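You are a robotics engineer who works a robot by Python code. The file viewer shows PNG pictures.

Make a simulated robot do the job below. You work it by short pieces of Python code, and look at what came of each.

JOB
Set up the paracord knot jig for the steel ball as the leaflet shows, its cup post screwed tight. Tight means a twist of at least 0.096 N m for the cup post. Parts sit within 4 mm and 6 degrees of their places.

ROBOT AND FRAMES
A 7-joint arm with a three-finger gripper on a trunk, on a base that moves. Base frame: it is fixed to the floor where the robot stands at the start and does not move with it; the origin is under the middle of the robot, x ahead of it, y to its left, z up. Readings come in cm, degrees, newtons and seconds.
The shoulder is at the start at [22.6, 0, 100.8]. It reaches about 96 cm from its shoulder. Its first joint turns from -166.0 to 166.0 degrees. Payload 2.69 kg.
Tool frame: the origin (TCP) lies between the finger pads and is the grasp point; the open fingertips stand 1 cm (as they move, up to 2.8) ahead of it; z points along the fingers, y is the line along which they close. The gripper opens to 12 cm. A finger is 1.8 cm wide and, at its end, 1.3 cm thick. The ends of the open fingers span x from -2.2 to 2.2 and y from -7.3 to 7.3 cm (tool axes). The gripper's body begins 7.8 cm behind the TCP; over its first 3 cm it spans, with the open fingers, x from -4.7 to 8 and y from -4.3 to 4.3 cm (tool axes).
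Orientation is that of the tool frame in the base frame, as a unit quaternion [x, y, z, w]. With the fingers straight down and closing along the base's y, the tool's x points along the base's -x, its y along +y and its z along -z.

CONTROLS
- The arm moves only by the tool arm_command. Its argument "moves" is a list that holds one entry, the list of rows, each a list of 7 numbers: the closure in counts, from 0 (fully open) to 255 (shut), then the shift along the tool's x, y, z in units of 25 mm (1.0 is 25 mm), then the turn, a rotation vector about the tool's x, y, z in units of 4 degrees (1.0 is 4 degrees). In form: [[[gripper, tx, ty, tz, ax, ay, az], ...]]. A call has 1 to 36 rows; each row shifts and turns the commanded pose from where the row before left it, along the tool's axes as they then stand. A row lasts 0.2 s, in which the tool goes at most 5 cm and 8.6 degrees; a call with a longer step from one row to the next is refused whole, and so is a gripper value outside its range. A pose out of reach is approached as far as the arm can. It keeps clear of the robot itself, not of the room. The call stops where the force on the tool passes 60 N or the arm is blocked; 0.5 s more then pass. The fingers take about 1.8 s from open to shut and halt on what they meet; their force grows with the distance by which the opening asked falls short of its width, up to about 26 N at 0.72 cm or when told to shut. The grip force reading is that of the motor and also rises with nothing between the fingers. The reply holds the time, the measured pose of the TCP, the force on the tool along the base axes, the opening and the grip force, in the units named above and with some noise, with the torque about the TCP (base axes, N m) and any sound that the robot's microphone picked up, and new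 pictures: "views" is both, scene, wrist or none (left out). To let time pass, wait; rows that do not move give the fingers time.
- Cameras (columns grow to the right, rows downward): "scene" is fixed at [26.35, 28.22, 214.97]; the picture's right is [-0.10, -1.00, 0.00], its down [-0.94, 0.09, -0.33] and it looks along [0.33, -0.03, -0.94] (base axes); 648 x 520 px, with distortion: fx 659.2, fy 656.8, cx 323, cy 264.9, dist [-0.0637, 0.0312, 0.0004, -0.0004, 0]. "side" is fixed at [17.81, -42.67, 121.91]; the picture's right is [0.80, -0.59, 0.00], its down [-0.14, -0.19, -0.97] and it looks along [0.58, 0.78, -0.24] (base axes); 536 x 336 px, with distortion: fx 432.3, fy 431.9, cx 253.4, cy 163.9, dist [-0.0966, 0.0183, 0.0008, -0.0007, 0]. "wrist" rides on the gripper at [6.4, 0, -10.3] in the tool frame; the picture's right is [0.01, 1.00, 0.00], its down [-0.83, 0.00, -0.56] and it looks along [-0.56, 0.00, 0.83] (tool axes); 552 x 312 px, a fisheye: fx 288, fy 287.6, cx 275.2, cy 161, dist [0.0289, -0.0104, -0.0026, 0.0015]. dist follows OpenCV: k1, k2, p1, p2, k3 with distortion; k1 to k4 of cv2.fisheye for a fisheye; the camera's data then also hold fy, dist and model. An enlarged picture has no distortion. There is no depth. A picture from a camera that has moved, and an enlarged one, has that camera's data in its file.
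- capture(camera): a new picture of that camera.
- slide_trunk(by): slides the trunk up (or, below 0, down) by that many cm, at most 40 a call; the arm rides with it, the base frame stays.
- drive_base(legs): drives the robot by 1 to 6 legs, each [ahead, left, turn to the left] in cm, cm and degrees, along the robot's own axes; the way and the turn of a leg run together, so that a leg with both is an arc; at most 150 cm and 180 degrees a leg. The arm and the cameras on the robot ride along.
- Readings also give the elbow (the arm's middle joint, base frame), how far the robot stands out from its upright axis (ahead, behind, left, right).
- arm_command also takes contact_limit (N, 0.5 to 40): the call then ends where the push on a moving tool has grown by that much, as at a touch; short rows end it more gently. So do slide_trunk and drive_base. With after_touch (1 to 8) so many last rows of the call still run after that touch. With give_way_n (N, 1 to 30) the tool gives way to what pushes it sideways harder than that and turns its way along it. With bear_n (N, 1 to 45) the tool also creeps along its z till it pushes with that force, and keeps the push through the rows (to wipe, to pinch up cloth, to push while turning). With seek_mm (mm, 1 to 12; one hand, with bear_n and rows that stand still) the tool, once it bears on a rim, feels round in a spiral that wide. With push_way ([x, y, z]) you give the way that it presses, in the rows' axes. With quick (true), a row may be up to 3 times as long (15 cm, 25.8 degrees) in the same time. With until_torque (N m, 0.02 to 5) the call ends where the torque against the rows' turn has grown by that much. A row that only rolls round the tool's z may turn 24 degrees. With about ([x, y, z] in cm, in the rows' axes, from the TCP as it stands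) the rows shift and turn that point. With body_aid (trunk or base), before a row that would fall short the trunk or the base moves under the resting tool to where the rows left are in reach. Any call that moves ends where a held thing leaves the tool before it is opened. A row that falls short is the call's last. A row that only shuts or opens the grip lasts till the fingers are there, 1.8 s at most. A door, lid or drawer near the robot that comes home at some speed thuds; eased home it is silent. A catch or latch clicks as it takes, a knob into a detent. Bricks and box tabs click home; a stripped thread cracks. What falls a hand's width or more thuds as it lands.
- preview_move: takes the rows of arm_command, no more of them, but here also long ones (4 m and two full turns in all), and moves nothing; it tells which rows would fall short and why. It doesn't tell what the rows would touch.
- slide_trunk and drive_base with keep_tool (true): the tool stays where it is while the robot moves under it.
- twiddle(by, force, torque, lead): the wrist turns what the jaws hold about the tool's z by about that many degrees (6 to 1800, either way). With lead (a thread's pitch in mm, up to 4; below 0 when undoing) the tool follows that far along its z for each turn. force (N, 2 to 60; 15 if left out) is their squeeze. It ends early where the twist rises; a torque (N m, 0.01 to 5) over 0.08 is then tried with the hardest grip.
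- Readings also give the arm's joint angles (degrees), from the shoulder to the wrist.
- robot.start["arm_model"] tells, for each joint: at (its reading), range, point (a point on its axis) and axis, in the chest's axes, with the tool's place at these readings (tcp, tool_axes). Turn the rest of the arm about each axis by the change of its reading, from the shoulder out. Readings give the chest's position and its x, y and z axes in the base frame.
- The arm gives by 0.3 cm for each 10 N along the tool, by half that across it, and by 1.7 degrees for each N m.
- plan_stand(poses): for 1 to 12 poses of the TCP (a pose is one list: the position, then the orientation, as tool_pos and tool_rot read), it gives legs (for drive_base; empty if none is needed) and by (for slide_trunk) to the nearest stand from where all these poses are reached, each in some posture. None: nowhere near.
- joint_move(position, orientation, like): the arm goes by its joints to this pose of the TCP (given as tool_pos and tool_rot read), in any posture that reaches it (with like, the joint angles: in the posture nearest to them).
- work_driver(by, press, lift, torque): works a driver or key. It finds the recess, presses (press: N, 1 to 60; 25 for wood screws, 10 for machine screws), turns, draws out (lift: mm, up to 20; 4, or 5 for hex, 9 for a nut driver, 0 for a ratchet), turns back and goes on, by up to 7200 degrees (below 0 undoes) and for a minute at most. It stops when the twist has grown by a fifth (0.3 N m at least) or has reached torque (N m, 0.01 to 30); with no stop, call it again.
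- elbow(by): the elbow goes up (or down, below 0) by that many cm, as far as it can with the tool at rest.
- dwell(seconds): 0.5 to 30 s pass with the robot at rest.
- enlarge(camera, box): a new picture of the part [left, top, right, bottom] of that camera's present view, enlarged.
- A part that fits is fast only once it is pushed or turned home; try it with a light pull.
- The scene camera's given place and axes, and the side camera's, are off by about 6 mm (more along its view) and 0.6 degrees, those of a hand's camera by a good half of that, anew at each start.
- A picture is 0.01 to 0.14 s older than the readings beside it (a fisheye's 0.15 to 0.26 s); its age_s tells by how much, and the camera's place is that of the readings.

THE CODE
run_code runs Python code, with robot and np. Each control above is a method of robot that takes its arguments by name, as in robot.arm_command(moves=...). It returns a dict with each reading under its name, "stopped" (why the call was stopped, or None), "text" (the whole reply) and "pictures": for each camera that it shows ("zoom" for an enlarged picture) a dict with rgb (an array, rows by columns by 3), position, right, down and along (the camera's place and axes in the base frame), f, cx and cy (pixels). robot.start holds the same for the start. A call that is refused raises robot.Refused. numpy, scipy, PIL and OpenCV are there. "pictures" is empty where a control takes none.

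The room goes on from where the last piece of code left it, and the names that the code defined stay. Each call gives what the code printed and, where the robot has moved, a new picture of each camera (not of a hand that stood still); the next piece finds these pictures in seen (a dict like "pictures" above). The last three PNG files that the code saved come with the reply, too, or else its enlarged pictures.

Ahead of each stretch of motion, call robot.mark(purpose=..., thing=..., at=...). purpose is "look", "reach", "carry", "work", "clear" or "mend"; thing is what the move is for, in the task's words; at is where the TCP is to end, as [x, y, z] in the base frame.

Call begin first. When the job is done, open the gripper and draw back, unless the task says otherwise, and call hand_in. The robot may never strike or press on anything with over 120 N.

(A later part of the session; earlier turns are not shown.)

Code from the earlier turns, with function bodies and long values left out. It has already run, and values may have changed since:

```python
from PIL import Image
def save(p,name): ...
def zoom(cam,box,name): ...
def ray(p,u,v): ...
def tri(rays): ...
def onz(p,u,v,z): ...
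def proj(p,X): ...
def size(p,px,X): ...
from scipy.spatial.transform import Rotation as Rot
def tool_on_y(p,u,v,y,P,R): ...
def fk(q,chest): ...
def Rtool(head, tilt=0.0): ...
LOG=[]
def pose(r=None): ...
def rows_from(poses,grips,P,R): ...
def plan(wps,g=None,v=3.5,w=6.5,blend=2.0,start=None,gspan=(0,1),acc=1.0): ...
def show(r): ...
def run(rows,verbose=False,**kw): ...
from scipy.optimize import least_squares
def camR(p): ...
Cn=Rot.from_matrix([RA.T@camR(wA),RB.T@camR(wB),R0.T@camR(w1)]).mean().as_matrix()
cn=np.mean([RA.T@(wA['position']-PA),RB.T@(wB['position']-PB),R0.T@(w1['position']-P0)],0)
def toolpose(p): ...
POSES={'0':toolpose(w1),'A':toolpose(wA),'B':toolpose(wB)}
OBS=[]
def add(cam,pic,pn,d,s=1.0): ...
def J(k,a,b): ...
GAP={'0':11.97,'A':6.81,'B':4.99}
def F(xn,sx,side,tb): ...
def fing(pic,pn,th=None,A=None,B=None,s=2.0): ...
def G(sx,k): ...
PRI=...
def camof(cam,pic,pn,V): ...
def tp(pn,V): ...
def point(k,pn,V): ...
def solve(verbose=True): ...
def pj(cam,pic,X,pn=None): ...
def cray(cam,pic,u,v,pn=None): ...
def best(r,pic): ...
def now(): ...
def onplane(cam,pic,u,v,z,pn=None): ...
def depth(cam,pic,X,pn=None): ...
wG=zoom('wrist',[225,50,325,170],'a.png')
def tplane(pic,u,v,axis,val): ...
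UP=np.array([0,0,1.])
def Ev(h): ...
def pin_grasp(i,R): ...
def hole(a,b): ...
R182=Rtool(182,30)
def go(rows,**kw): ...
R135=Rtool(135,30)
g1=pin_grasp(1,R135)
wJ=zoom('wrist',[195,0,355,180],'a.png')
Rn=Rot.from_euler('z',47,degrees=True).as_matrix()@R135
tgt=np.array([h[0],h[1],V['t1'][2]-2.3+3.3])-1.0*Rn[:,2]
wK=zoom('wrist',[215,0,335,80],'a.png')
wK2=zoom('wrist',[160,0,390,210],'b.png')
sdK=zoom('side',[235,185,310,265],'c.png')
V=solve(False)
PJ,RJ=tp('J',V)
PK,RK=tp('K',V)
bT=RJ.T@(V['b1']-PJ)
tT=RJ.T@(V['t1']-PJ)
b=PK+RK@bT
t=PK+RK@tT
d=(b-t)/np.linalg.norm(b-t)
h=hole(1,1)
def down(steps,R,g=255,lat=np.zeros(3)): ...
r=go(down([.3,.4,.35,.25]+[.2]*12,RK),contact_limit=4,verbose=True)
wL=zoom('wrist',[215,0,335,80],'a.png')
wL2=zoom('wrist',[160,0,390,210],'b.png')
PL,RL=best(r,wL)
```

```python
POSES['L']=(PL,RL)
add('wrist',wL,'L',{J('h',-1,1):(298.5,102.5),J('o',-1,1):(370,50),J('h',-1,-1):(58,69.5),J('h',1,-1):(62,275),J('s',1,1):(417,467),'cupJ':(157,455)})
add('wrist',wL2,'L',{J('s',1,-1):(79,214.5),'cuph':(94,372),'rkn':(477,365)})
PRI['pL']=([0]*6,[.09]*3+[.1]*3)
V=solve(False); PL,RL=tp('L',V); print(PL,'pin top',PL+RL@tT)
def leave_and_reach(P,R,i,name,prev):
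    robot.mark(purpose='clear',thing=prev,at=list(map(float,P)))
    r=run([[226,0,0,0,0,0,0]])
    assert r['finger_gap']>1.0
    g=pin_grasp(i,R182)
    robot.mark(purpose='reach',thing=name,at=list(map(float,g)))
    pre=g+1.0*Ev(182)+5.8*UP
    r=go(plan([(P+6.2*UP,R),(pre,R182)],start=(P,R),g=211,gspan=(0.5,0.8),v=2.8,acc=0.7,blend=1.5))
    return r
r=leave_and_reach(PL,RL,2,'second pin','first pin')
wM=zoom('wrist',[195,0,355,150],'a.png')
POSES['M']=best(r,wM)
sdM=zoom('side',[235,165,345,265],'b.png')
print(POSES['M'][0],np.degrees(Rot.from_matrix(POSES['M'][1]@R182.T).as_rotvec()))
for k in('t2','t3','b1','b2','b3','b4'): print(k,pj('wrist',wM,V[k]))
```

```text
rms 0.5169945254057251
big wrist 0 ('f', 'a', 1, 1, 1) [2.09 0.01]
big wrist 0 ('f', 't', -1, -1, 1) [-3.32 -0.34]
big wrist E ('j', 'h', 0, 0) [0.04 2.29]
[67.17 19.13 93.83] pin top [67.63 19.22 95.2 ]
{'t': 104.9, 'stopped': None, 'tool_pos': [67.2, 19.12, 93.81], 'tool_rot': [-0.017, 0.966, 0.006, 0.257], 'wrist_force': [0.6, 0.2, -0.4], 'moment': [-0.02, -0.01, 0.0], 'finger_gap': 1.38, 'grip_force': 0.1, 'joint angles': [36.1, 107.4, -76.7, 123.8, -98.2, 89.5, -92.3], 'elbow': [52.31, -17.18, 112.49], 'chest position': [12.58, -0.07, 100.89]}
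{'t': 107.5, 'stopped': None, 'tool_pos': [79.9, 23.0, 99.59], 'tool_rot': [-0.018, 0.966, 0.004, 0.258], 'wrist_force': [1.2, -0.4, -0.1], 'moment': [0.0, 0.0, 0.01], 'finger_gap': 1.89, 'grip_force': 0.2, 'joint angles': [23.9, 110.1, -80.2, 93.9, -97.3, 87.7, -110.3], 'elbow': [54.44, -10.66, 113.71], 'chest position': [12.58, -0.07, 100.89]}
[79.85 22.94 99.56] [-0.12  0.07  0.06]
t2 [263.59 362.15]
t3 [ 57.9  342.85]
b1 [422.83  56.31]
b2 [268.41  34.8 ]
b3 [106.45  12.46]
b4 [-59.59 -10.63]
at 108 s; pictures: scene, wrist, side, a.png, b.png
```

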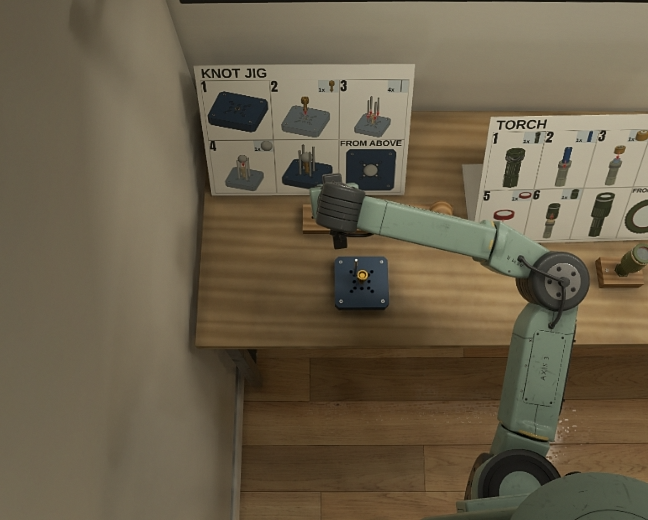

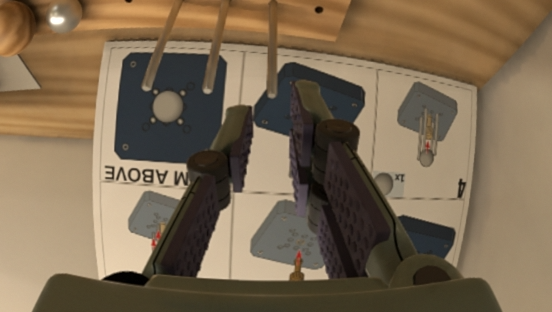

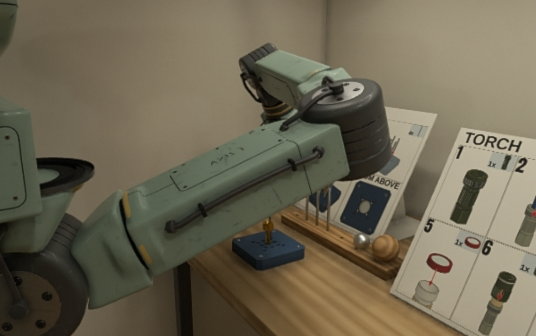

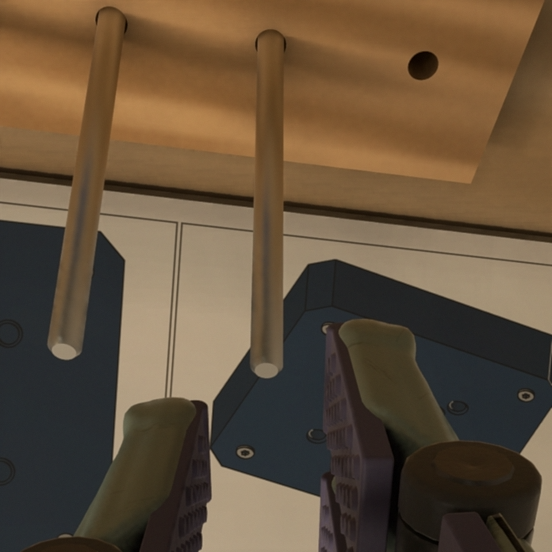

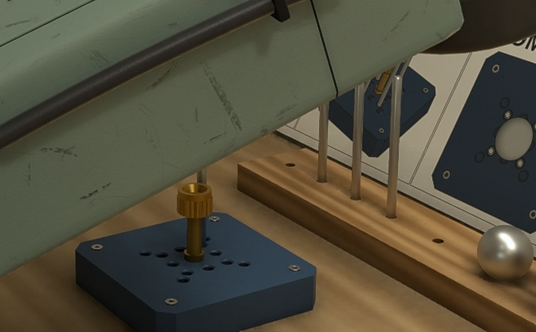

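```python
def locate(pose0,views):
    P,R=pose0; d=V['wrist']
    def res(e):
        Rr=Rot.from_rotvec(np.radians(e[3:])).as_matrix()@R; C=Rr@Cn; o=P+e[:3]+Rr@cn+C@d[:3]; C=C@Rot.from_rotvec(np.radians(d[3:])).as_matrix()
        out=[]
        for pic,obs in views:
            for k,uv in obs.items():
                q=C.T@(point(k,None,V)-o); out.append((np.array([pic['cx'],pic['cy']])+pic['f']*q[:2]/q[2]-uv)/1.2)
        return np.concatenate(out+[e[:3]/.1,e[3:]/.1])
    s=least_squares(res,np.zeros(6)); print('pose correction',s.x,'max res',np.abs(s.fun[:-6]).max().round(2))
    assert np.abs(s.fun[:-6]).max()<4
    return P+s.x[:3],Rot.from_rotvec(np.radians(s.x[3:])).as_matrix()@R
P,R=locate(POSES['M'],[(wM,{'t2':(266,370.5),'t3':(64,351.5),'b1':(423,65.5),'b2':(271,44),'b3':(111,22),'rkf':(472,184)})])
g2=pin_grasp(2,R182)
r=go(plan([(g2,R182)],start=(P,R),v=2.0,acc=0.6)+[[255,0,0,0,0,0,0]]*2)
wN=zoom('wrist',[195,0,355,150],'a.png')
wN2=zoom('wrist',[160,0,390,210],'b.png')
POSES['N']=best(r,wN)
print(g2,POSES['N'][0],np.degrees(Rot.from_matrix(POSES['N'][1]@R182.T).as_rotvec()),r.get('mean force'))
```

```text
pose correction [-0.15 -0.08 -0.09 -0.04  0.02 -0.01] max res 1.04
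{'t': 110.1, 'stopped': None, 'tool_pos': [80.93, 22.82, 93.99], 'tool_rot': [-0.018, 0.966, 0.004, 0.259], 'wrist_force': [0.6, -0.1, -0.2], 'moment': [0.04, 0.02, 0.02], 'finger_gap': 0.61, 'grip_force': 25.1, 'joint angles': [24.1, 105.6, -84.2, 96.0, -102.3, 84.2, -108.3], 'elbow': [55.37, -11.02, 110.85], 'chest position': [12.58, -0.07, 100.9]}
[80.77 22.88 93.78] [80.88 22.82 93.95] [-0.02 -0.03  0.05] [0.39, -0.06, -0.25]
at 110 s; pictures: scene, wrist, side, a.png, b.png
```

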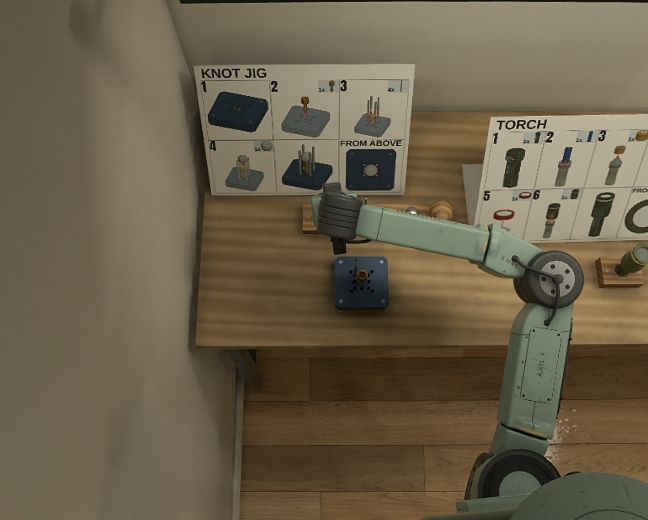

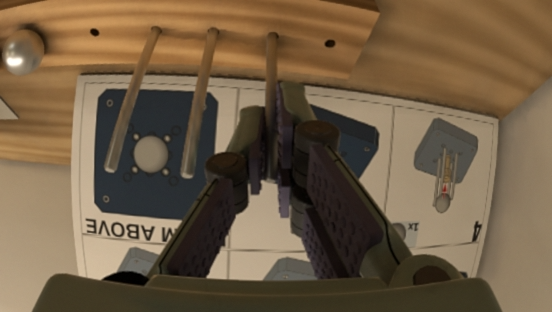

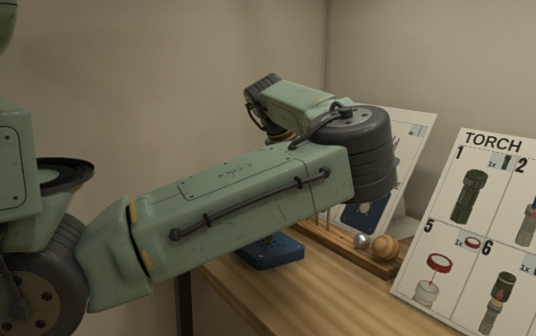

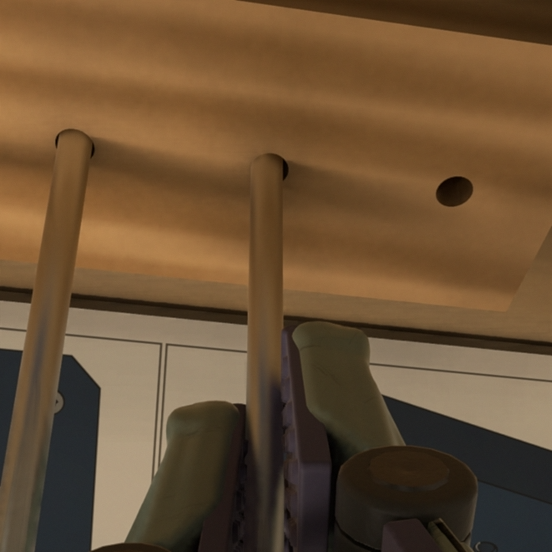

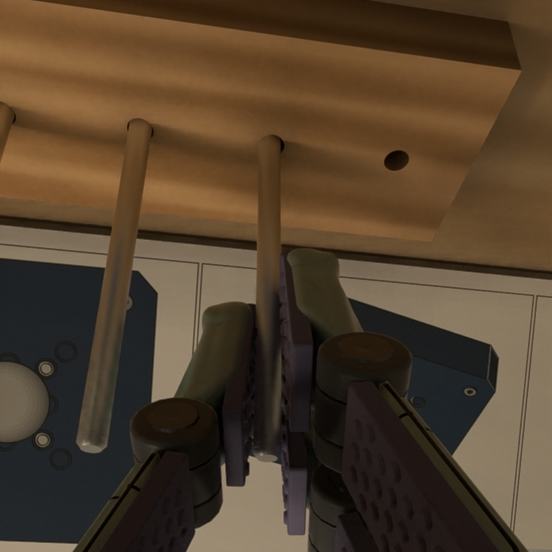

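```python
P,R=locate(POSES['N'],[(wN,{'b1':(454.5,191.5),'b2':(270,168),'b3':(75,144)}),(wN2,{'t3':(91,448.5),'rkn':(521,70)})])
def inhand(i,P,R):
    b=R.T@(V['b%d'%i]-P); t=R.T@(V['t%d'%i]-P); print('in tool',t,b); b[1]=0.03; t[1]=-0.04; return t,b
tT,bT=inhand(2,P,R)
def hover(h,R,bT,above=3.0): return h+above*UP-R@bT
h=hole(1,-1); tgt=hover(h,R,bT)
robot.mark(purpose='carry',thing='second pin',at=list(map(float,tgt-3.3*UP)))
r=go(plan([(P+5.0*UP,R),(tgt+[4.5,0.2,1.3],R),(tgt,R)],start=(P,R),v=2.5,acc=0.6,blend=1.5))
wO=zoom('wrist',[215,0,335,80],'a.png')
POSES['O']=best(r,wO)
wO2=zoom('wrist',[160,0,390,210],'b.png')
print(tgt,POSES['O'][0],np.degrees(Rot.from_matrix(POSES['O'][1]@R.T).as_rotvec()))
print(pj('wrist',wO,h))
```

```text
pose correction [-0.03  0.03 -0.05  0.   -0.03  0.03] max res 1.15
in tool [-1.02  0.03 -0.93] [3.69 0.03 7.2 ]
{'t': 113.0, 'stopped': None, 'tool_pos': [66.98, 16.49, 97.09], 'tool_rot': [-0.017, 0.965, 0.004, 0.261], 'wrist_force': [0.4, -0.4, -0.4], 'moment': [0.01, 0.01, 0.04], 'finger_gap': 0.61, 'grip_force': 24.6, 'joint angles': [41.0, 109.2, -71.9, 124.2, -94.0, 90.5, -96.1], 'elbow': [50.23, -19.45, 114.06], 'chest position': [12.53, -0.03, 101.03]}
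[67.06 16.35 97.12] [66.9  16.43 97.08] [-0.08 -0.1  -0.06]
[269.03 152.01]
at 113 s; pictures: scene, wrist, side, a.png, b.png
```

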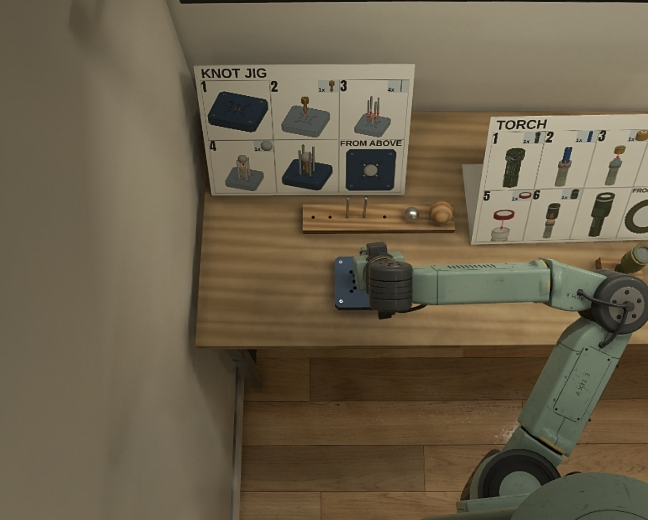

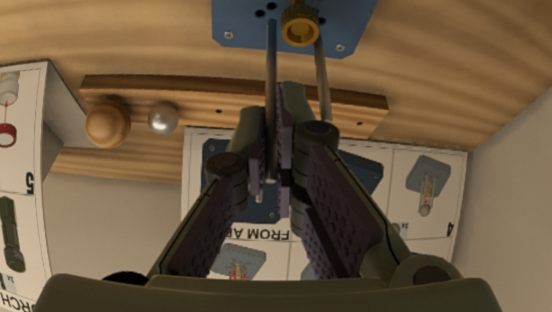

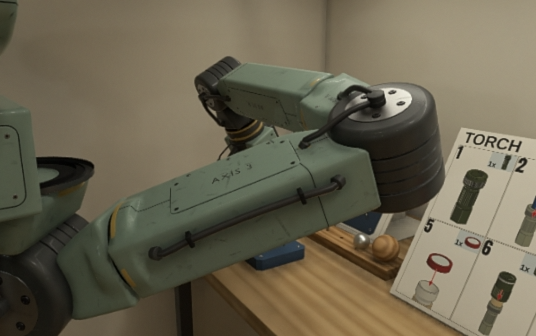

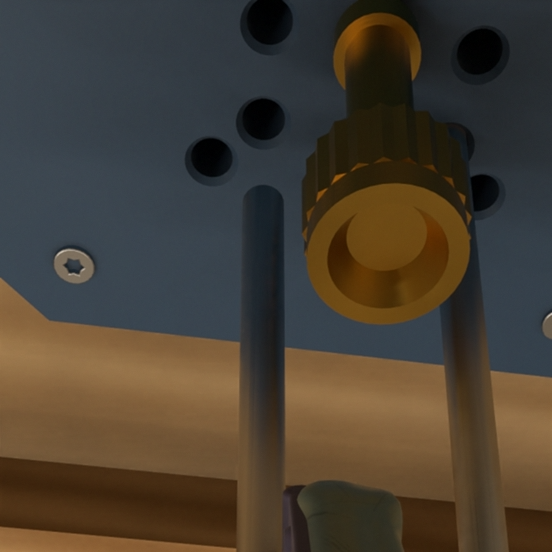

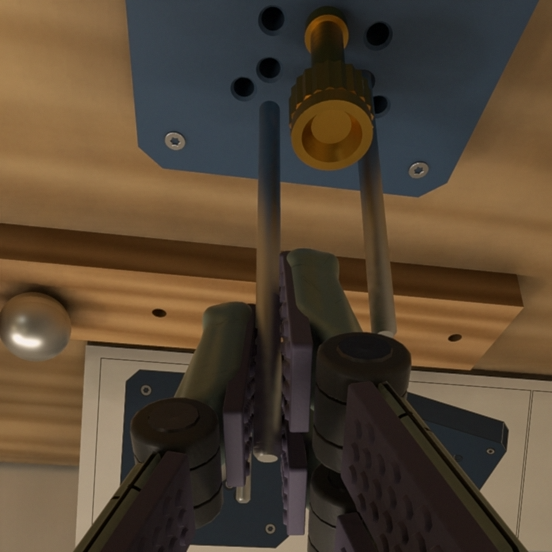

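```python
wO_=zoom('wrist',[215,0,335,80],'a.png')
print(wO['position'],wO_['position'],wO['age_s'],toolpose(wO)[0],toolpose(wO_)[0],pj('wrist',wO_,h))
print(np.abs(wO['rgb'].astype(float)-wO_['rgb']).mean())
try:
    P,R=locate(POSES['O'],[(wO,{J('h',1,-1):(261,122.5),J('o',1,-1):(210,160.5),J('s',1,-1):(74,265.5),'cupJ':(388,253)}),(wO2,{J('s',1,1):(418.5,170.5),'b2':(454.5,338),'cuph':(159,313),'ball':(35.5,326)})])
except AssertionError: print('bad')
for k in ('b1','b2','cuph','ball','rkn'): print(k,pj('wrist',wO2,V[k]))
scO=zoom('scene',[320,230,405,315],'b.png')
sdO=zoom('side',[222,215,312,280],'c.png')
```

```text
[ 56.27  16.02 102.61] [ 56.27  16.02 102.61] 0.241 [66.9  16.36 96.96] [66.9  16.36 96.96] [269.03 152.01]
1.3107026272491773
pose correction [ 0.73  0.09 -0.48 -0.45 -0.14 -1.34] max res 47.19
bad
b1 [455.14 343.33]
b2 [388.75 337.9 ]
cuph [162.36 319.71]
ball [ 39.46 333.93]
rkn [523.5  313.09]
at 113 s; pictures: a.png, b.png, c.png
```

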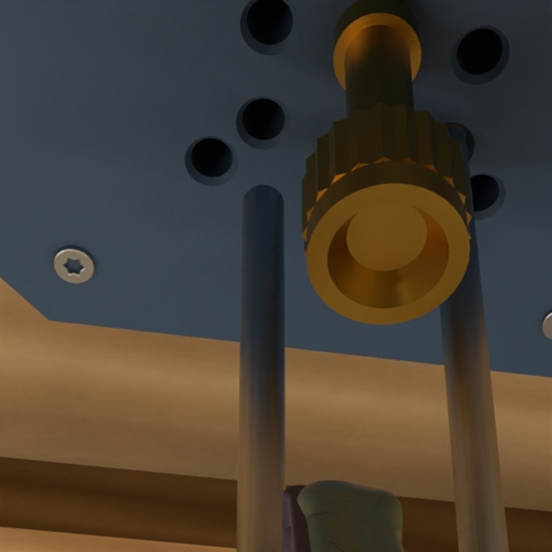

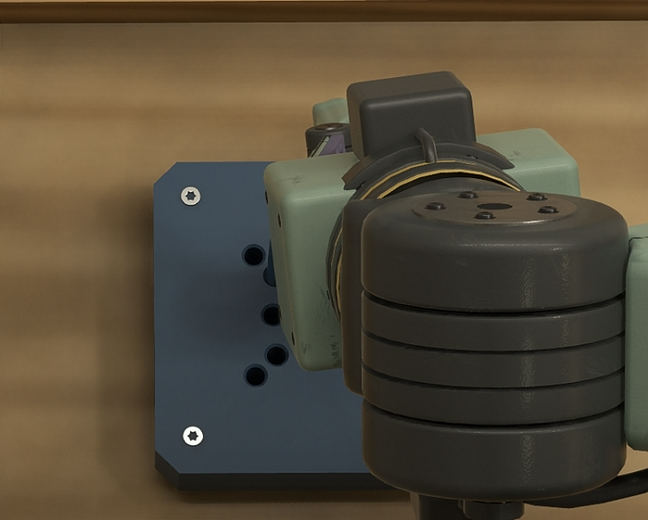

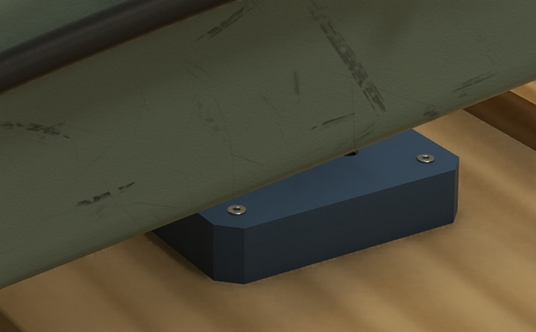

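```python
P,R=locate(POSES['O'],[(wO,{J('h',1,-1):(261,122.5),J('o',1,-1):(210,160.5),J('s',1,-1):(74,265.5),'cupJ':(388,253)}),(wO2,{J('s',1,1):(418.5,170.5),'b1':(454.5,338),'cuph':(159,313),'ball':(35.5,326),'rkn':(523,306)})])
def check(P,R,tT,bT,h,pic):
    b=P+R@bT; t=P+R@tT; d=(b-t)/np.linalg.norm(b-t); s=b+d*(h[2]-b[2])/d[2]
    print('P',P,'lean',d[:2]*57.3,'axis at surface',s,'hole',h,'tip height',b[2]-1.55-h[2])
    dd=V['wrist']; C=R@Cn; o=P+R@cn+C@dd[:3]; C=C@Rot.from_rotvec(np.radians(dd[3:])).as_matrix()
    for X in (b+d*1.55+0.2*Ev(182),t+d*4.5):
        q=C.T@(X-o); print('expect',np.array([pic['cx'],pic['cy']])+pic['f']*q[:2]/q[2])
    return h-s
e=check(P,R,tT,bT,h,wO); print(e)
print(LOG[-1]['text'])
```

```text
pose correction [0.33 0.04 0.07 0.03 0.01 0.02] max res 1.29
P [67.23 16.47 97.15] lean [0.03 0.35] axis at surface [67.66 16.52 86.04] hole [67.48 16.39 86.04] tip height 1.475812274726806
expect [269.69 186.93]
expect [262.46 553.89]
[-0.18 -0.13  0.  ]
t: 113.0
tool_pos: [66.98, 16.49, 97.09]
tool_rot: [-0.017, 0.965, 0.004, 0.261]
wrist_force: [0.4, -0.4, -0.4]
moment: [0.01, 0.01, 0.04]
finger_gap: 0.61
grip_force: 24.6
joint angles: [41.0, 109.2, -71.9, 124.2, -94.0, 90.5, -96.1]
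elbow: [50.23, -19.45, 114.06]
joints allow a turn about the tool's z of: [270.0, -70.0]
trunk travel left (down, up): [-58.6, 2.7]
robot x, y, heading: [0.08, -0.07, -0.0]
stands out: [70.2, 30.6, 30.6, 30.6]
chest position: [12.53, -0.03, 101.03]
chest axes: [[1.0, 0.0, 0.0], [0.0, 1.0, 0.0], [0.0, 0.0, 1.0]]
at 113 s; pictures: none, as the robot has not moved
```

```python
r=go(down([.3,.4,.35,.25]+[.2]*12,R,lat=np.array([-0.17,-0.03,0])),contact_limit=4)
print(r['text'].splitlines()[-1])
wP=zoom('wrist',[215,0,335,80],'a.png')
wP2=zoom('wrist',[160,0,390,210],'b.png')
POSES['P']=best(r,wP); print(POSES['P'][0],POSES['P'][0]-POSES['O'][0])
```

```text
{'t': 115.0, 'stopped': "stopped in row 7: the force on the tool changed by as much as was asked; the commanded pose now lies on the row's line, as far along as the tool got", 'tool_pos': [66.94, 16.33, 95.77], 'tool_rot': [-0.018, 0.966, 0.004, 0.259], 'wrist_force': [0.0, -0.3, 0.6], 'moment': [0.03, 0.0, 0.02], 'finger_gap': 0.61, 'grip_force': 24.8, 'joint angles': [41.2, 108.4, -73.4, 125.4, -95.4, 89.6, -95.2], 'elbow': [50.15, -19.54, 113.17], 'chest position': [12.53, -0.03, 101.02]}
stopped in row 7: the force on the tool changed by as much as was asked; the commanded pose now lies on the row's line, as far along as the tool got
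[66.83 16.35 95.79] [-0.07 -0.08 -1.29]
at 115 s; pictures: scene, wrist, side, a.png, b.png
```

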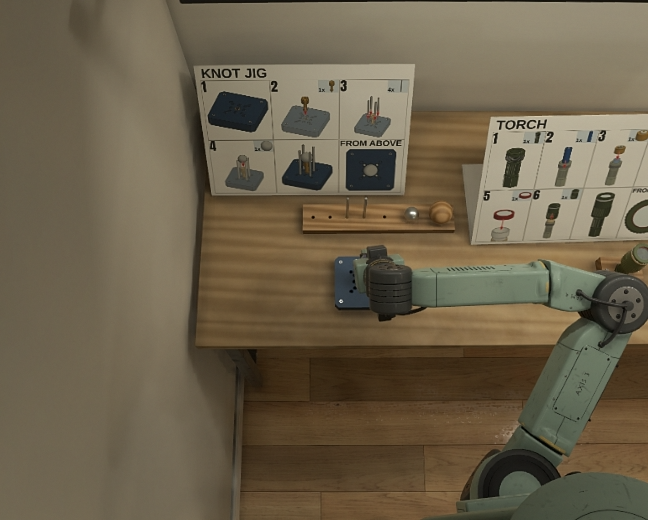

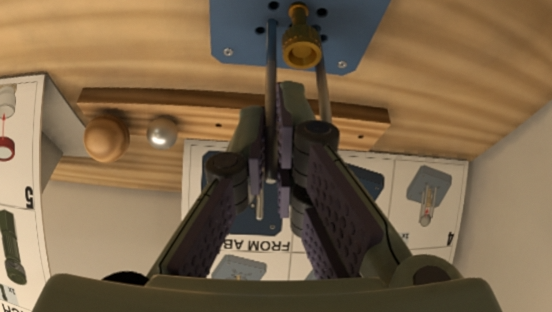

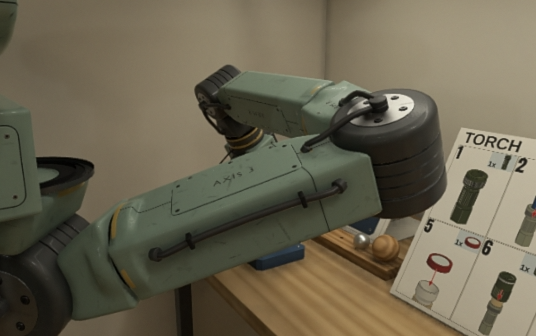

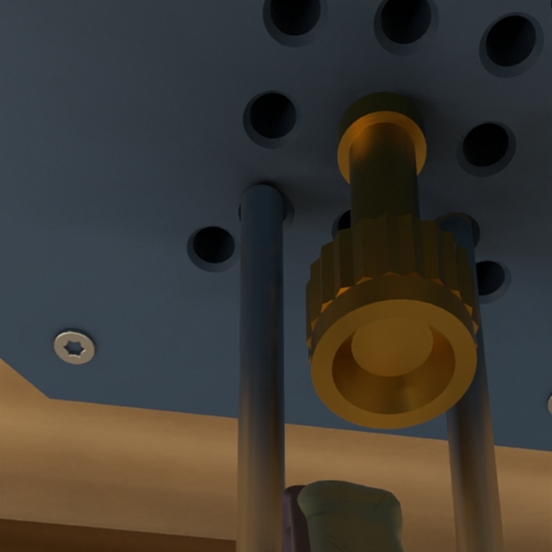

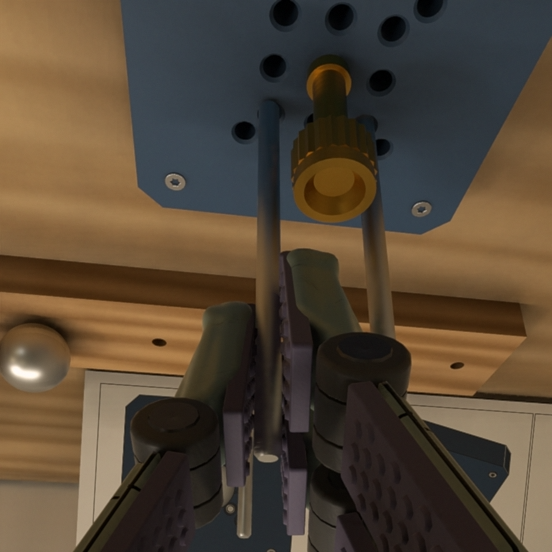

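```python
wP3=zoom('wrist',[250,0,300,45],'a0.tif')
def boost(p,name,box=None,k=2,gam=0.6):
    a=np.asarray(p['rgb']).astype(float)/255
    if box: a=a[box[1]:box[3],box[0]:box[2]]
    im=Image.fromarray((255*a**gam).astype(np.uint8)); im=im.resize((im.width*k,im.height*k),Image.LANCZOS); im.save(name)
boost(wP3,'a.png',k=2)
P,R=locate(POSES['P'],[(wP,{J('o',1,-1):(212.5,248.5),J('s',1,-1):(74,347.5),'cupJ':(393.5,363.5),J('h',-1,1):(511,45),J('h',-1,-1):(294,15)}),(wP2,{J('s',1,1):(422,209.5),'b1':(457,365.5),'cuph':(159,342.5),'ball':(35,356.5),'rkn':(526,336)})])
e=check(P,R,tT,bT,h,wP); print(e)
print(wP3['f'],wP['f'])
```

```text
pose correction [-0.03  0.04 -0.04  0.01  0.02 -0.04] max res 1.26
P [66.8  16.39 95.74] lean [-0.1   0.36] axis at surface [67.21 16.43 86.04] hole [67.48 16.39 86.04] tip height 0.07105070135968106
expect [269.7  186.91]
expect [262.46 553.89]
[ 0.27 -0.05  0.  ]
2059.2 1176.7
at 115 s; pictures: a.png
```

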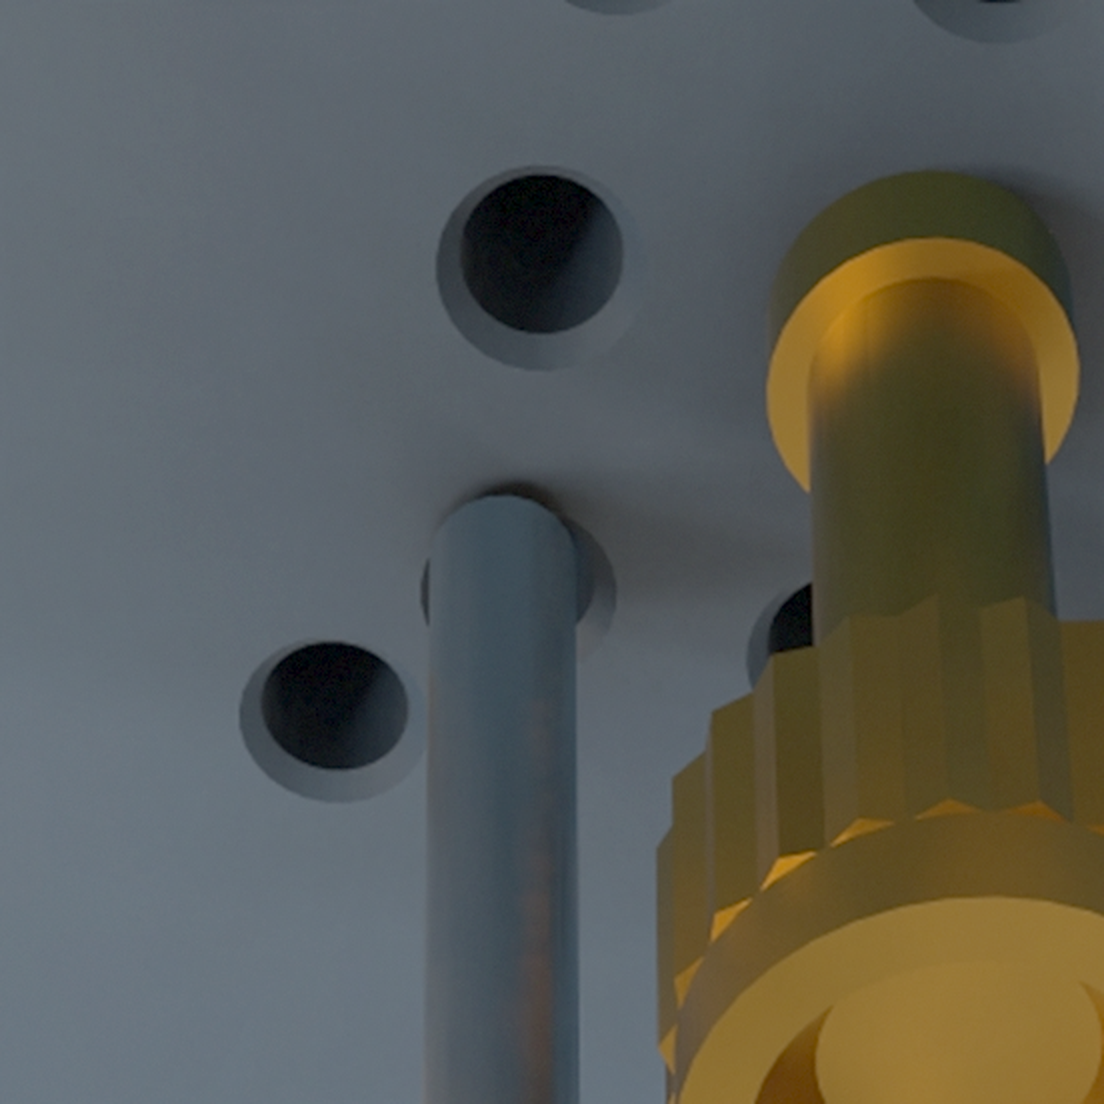

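```python
STILL=lambda g=255,n=2:[[g,0,0,0,0,0,0]]*n
robot.mark(purpose='carry',thing='second pin',at=[67.05,16.44,93.85])
r=go(down([-.04,0,0.04,.12]+[.2]*11,R,lat=np.array([0.25,0.055,0])),contact_limit=4)
wP=zoom('wrist',[215,0,335,80],'a.png')
wP2=zoom('wrist',[160,0,390,210],'b.png')
POSES['Q']=best(r,wP); print(POSES['Q'][0],POSES['Q'][0]-POSES['P'][0])
```

```text
{'t': 118.5, 'stopped': "stopped in row 15: the force on the tool changed by as much as was asked; the commanded pose now lies on the row's line, as far along as the tool got", 'tool_pos': [67.13, 16.54, 93.96], 'tool_rot': [-0.018, 0.966, 0.004, 0.259], 'wrist_force': [-0.2, -0.6, 0.9], 'moment': [0.0, 0.02, 0.0], 'finger_gap': 0.61, 'grip_force': 24.8, 'joint angles': [41.0, 107.5, -75.8, 126.2, -97.5, 88.3, -94.3], 'elbow': [50.69, -19.42, 112.91], 'chest position': [12.53, -0.03, 101.02]}
[67.06 16.46 93.96] [ 0.23  0.12 -1.83]
at 119 s; pictures: scene, wrist, side, a.png, b.png
```

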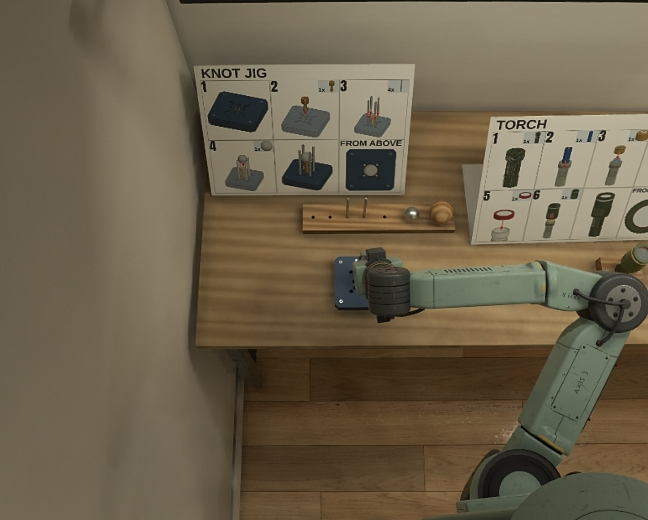

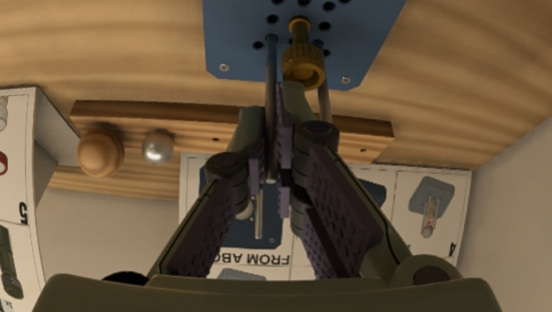

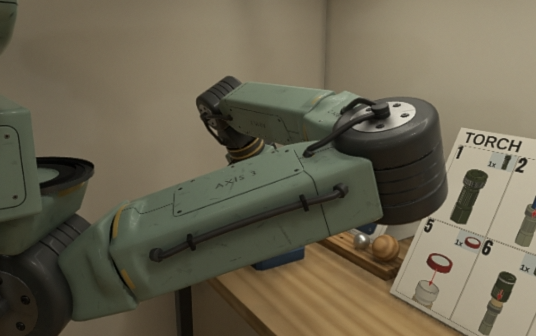

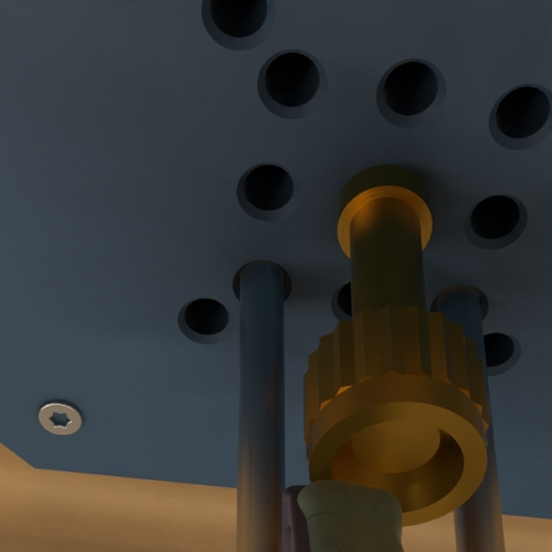

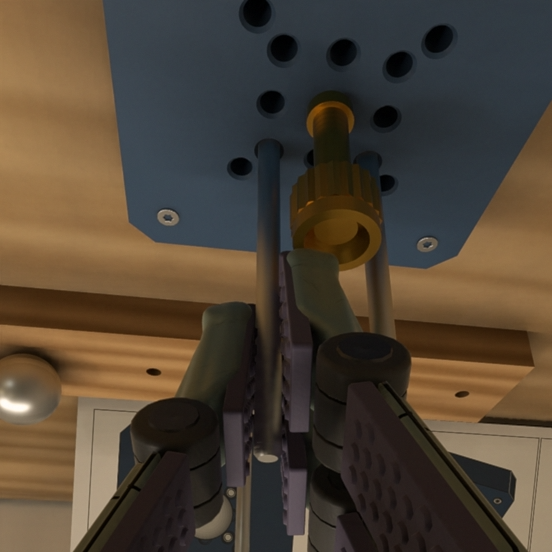

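```python
P,R=locate(POSES['Q'],[(wP,{J('o',1,-1):(204,320),J('s',1,-1):(60,418.5),J('h',-1,1):(521.5,116.5),J('h',-1,-1):(292,84)}),(wP2,{J('s',1,1):(427.5,245),'b1':(462,394.5),'cuph':(153.5,371.5),'rkn':(533,367)})])
def leave_and_reach(P,R,i,name,prev):
    robot.mark(purpose='clear',thing=prev,at=list(map(float,P)))
    r=run([[226,0,0,0,0,0,0]])
    assert r['finger_gap']>1.0
    g=pin_grasp(i,R182)+0.1*UP
    robot.mark(purpose='reach',thing=name,at=list(map(float,g)))
    pre=g+1.5*Ev(182)+6.0*UP
    r=go(plan([(P+6.3*UP,R),(pre,R182),(g,R182)],start=(P,R),g=209,gspan=(0.35,0.55),v=2.5,acc=0.6,blend=1.8)+STILL(209,1))
    return r,g
r,g3=leave_and_reach(P,R,3,'third pin','second pin')
wR=zoom('wrist',[195,0,355,150],'a.png')
wR2=zoom('wrist',[160,0,390,210],'b.png')
POSES['R']=best(r,wR)
print(g3,POSES['R'][0],np.degrees(Rot.from_matrix(POSES['R'][1]@R182.T).as_rotvec()))
```

```text
pose correction [-0.02 -0.01 -0.02 -0.03  0.03  0.02] max res 1.26
{'t': 119.2, 'stopped': None, 'tool_pos': [67.16, 16.35, 93.99], 'tool_rot': [-0.018, 0.966, 0.004, 0.259], 'wrist_force': [0.2, -0.8, 2.8], 'moment': [-0.02, 0.02, -0.02], 'finger_gap': 1.4, 'grip_force': 0.0, 'joint angles': [41.1, 107.5, -75.8, 126.2, -97.5, 88.3, -94.3], 'elbow': [50.44, -19.94, 112.55], 'chest position': [12.52, -0.03, 101.03]}
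{'t': 122.5, 'stopped': None, 'tool_pos': [80.5, 19.25, 93.88], 'tool_rot': [-0.017, 0.966, 0.004, 0.258], 'wrist_force': [0.1, -0.5, -0.2], 'moment': [-0.01, -0.01, -0.02], 'finger_gap': 2.02, 'grip_force': 0.1, 'joint angles': [29.9, 105.4, -83.3, 100.2, -101.7, 83.3, -109.6], 'elbow': [54.29, -14.07, 110.87], 'chest position': [12.53, -0.03, 101.05]}
[80.43 19.28 93.88] [80.39 19.19 93.88] [-0.06  0.09  0.03]
at 123 s; pictures: scene, wrist, side, a.png, b.png
```

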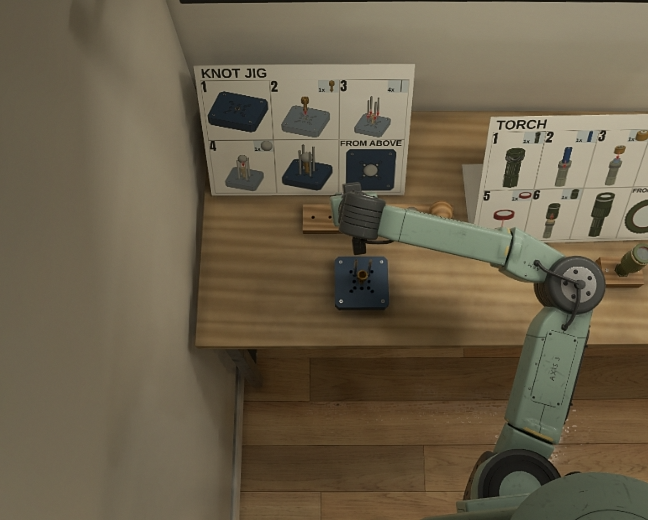

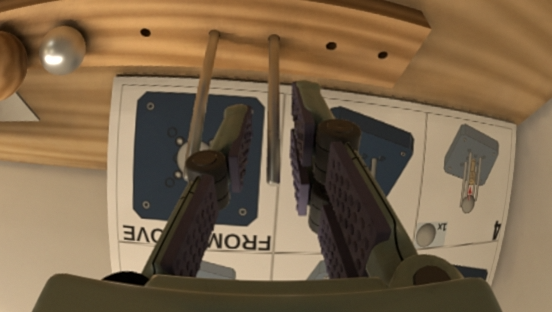

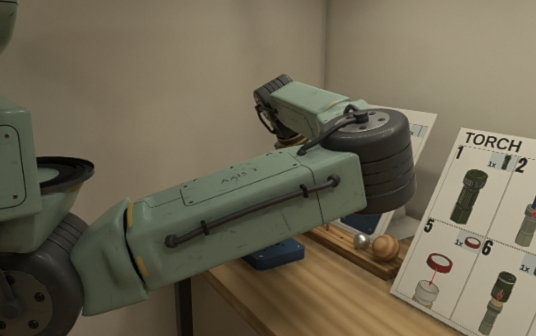

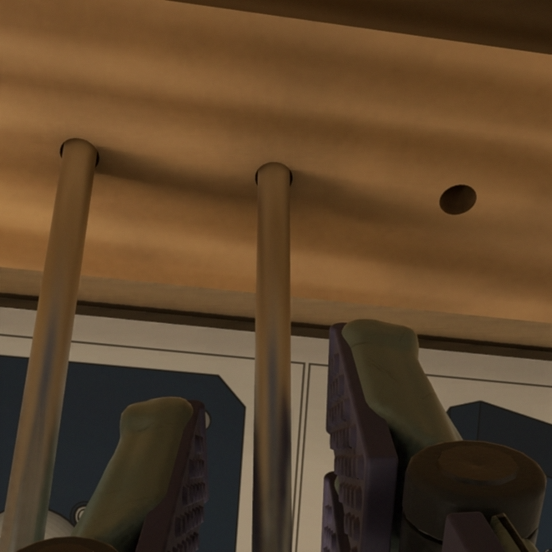

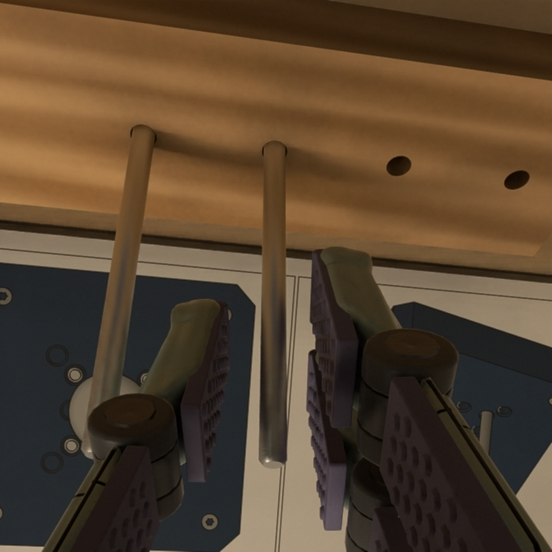

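```python
P,R=locate(POSES['R'],[(wR,{'b2':(458,199.5),'b3':(274,177.5),'b4':(79.5,154)}),(wR2,{'t3':(272,464),'b1':(516.5,180)})])
tT,bT=inhand(3,P,R)
dy=(R.T@(V['t3']-P))[1]+0.02
r=go([[209,0,dy/2.5,0,0,0,0]]+STILL(255,2))
wS=zoom('wrist',[195,0,355,150],'a.png')
wS2=zoom('wrist',[160,0,390,210],'b.png')
scS=zoom('scene',[320,230,405,315],'c.png')
POSES['S']=best(r,wS); print(POSES['S'][0],r.get('mean force'))
for a,b in((1,1),(1,-1)): print(pj('scene',scS,hole(a,b)+9.15*UP))
```

```text
pose correction [ 0.05  0.   -0.1   0.02 -0.01  0.02] max res 1.16
in tool [-1.15  0.09 -0.99] [3.54 0.08 7.14]
{'t': 123.6, 'stopped': None, 'tool_pos': [80.52, 19.37, 93.9], 'tool_rot': [-0.013, 0.966, 0.003, 0.258], 'wrist_force': [0.4, -0.1, -0.3], 'moment': [-0.01, 0.02, 0.03], 'finger_gap': 0.59, 'grip_force': 24.8, 'joint angles': [29.6, 105.5, -83.4, 100.0, -101.8, 83.5, -109.0], 'elbow': [54.59, -13.93, 110.87], 'chest position': [12.53, -0.03, 101.05]}
[80.43 19.29 93.85] [0.33, -0.11, -0.35]
[284.59 183.47]
[373.66 183.05]
at 124 s; pictures: scene, wrist, side, a.png, b.png, c.png
```

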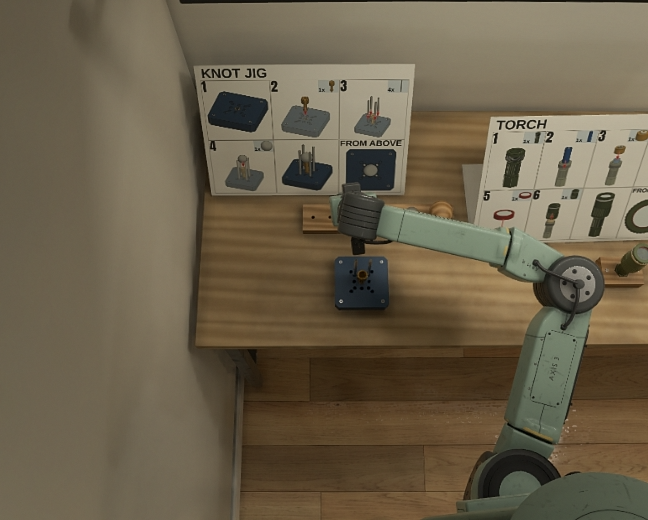

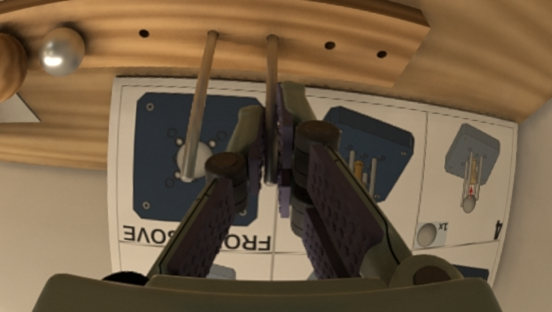

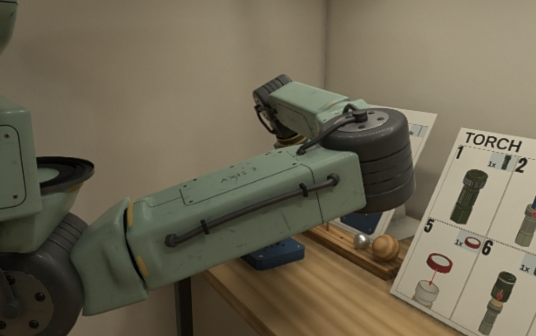

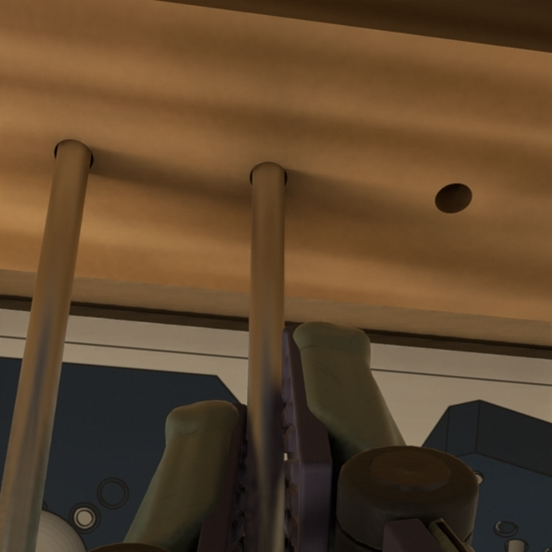

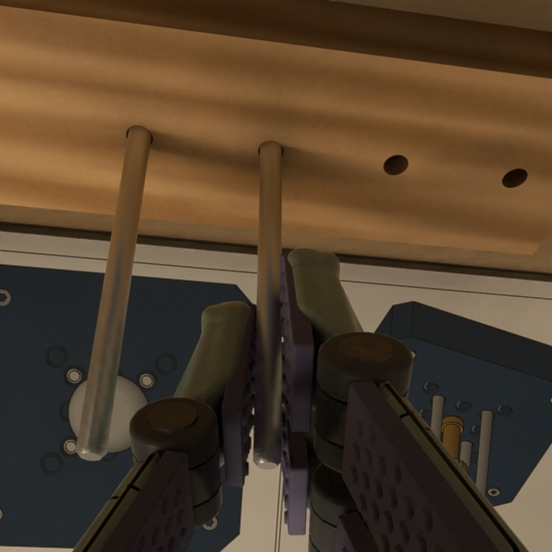

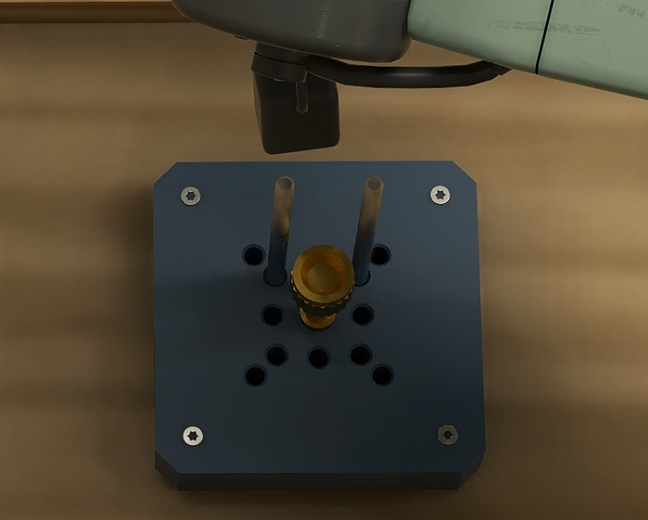

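```python
P,R=locate(POSES['S'],[(wS,{'b2':(453.5,198),'b3':(268.5,177),'b4':(74,155)}),(wS2,{'t4':(91,456.5),'b1':(514.5,178)})])
tT,bT=inhand(3,P,R); bT[1]=0.0
h=hole(-1,1); tgt=hover(h,R,bT)
robot.mark(purpose='carry',thing='third pin',at=list(map(float,tgt-3.3*UP)))
wps=[(P+6.0*UP,R),(tgt+[3.0,3.2,3.2],R),(tgt+[0,0.5,2.8],R),(tgt,R)]
rows=plan(wps,start=(P,R),v=2.3,acc=0.6,blend=1.8)
def trace(rows,P,R):
    out=[]
    for w in rows:
        P=P+R@np.array(w[1:4])*2.5; R=R@Rot.from_rotvec(np.radians(np.array(w[4:])*4)).as_matrix(); out.append((P,R))
    return out
dm=min(np.linalg.norm((p+q@bT-hole(1,1))[:2]) for p,q in trace(rows,P,R)); print('clearance',dm); assert dm>1.8
r=go(rows+STILL(255,2))
wT=zoom('wrist',[215,0,335,80],'a.png')
POSES['T']=best(r,wT)
wT2=zoom('wrist',[160,0,390,210],'b.png')
print(tgt,POSES['T'][0],np.degrees(Rot.from_matrix(POSES['T'][1]@R.T).as_rotvec()))
print(pj('wrist',wT,h))
```

```text
pose correction [ 0.02  0.   -0.1   0.05 -0.03  0.02] max res 0.93
in tool [-1.14  0.   -1.03] [ 3.55 -0.02  7.11]
clearance 2.4605993823925583
{'t': 127.3, 'stopped': None, 'tool_pos': [64.56, 19.4, 97.01], 'tool_rot': [-0.013, 0.966, 0.003, 0.258], 'wrist_force': [0.5, 0.3, -0.3], 'moment': [0.0, 0.01, 0.01], 'finger_gap': 0.59, 'grip_force': 24.7, 'joint angles': [35.2, 107.8, -70.8, 125.3, -94.4, 95.2, -90.0], 'elbow': [52.11, -16.77, 113.13], 'chest position': [12.53, -0.03, 101.0]}
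[64.47 19.45 96.98] [64.47 19.35 96.99] [-0.04  0.04 -0.06]
[278.62 150.96]
at 127 s; pictures: scene, wrist, side, a.png, b.png
```

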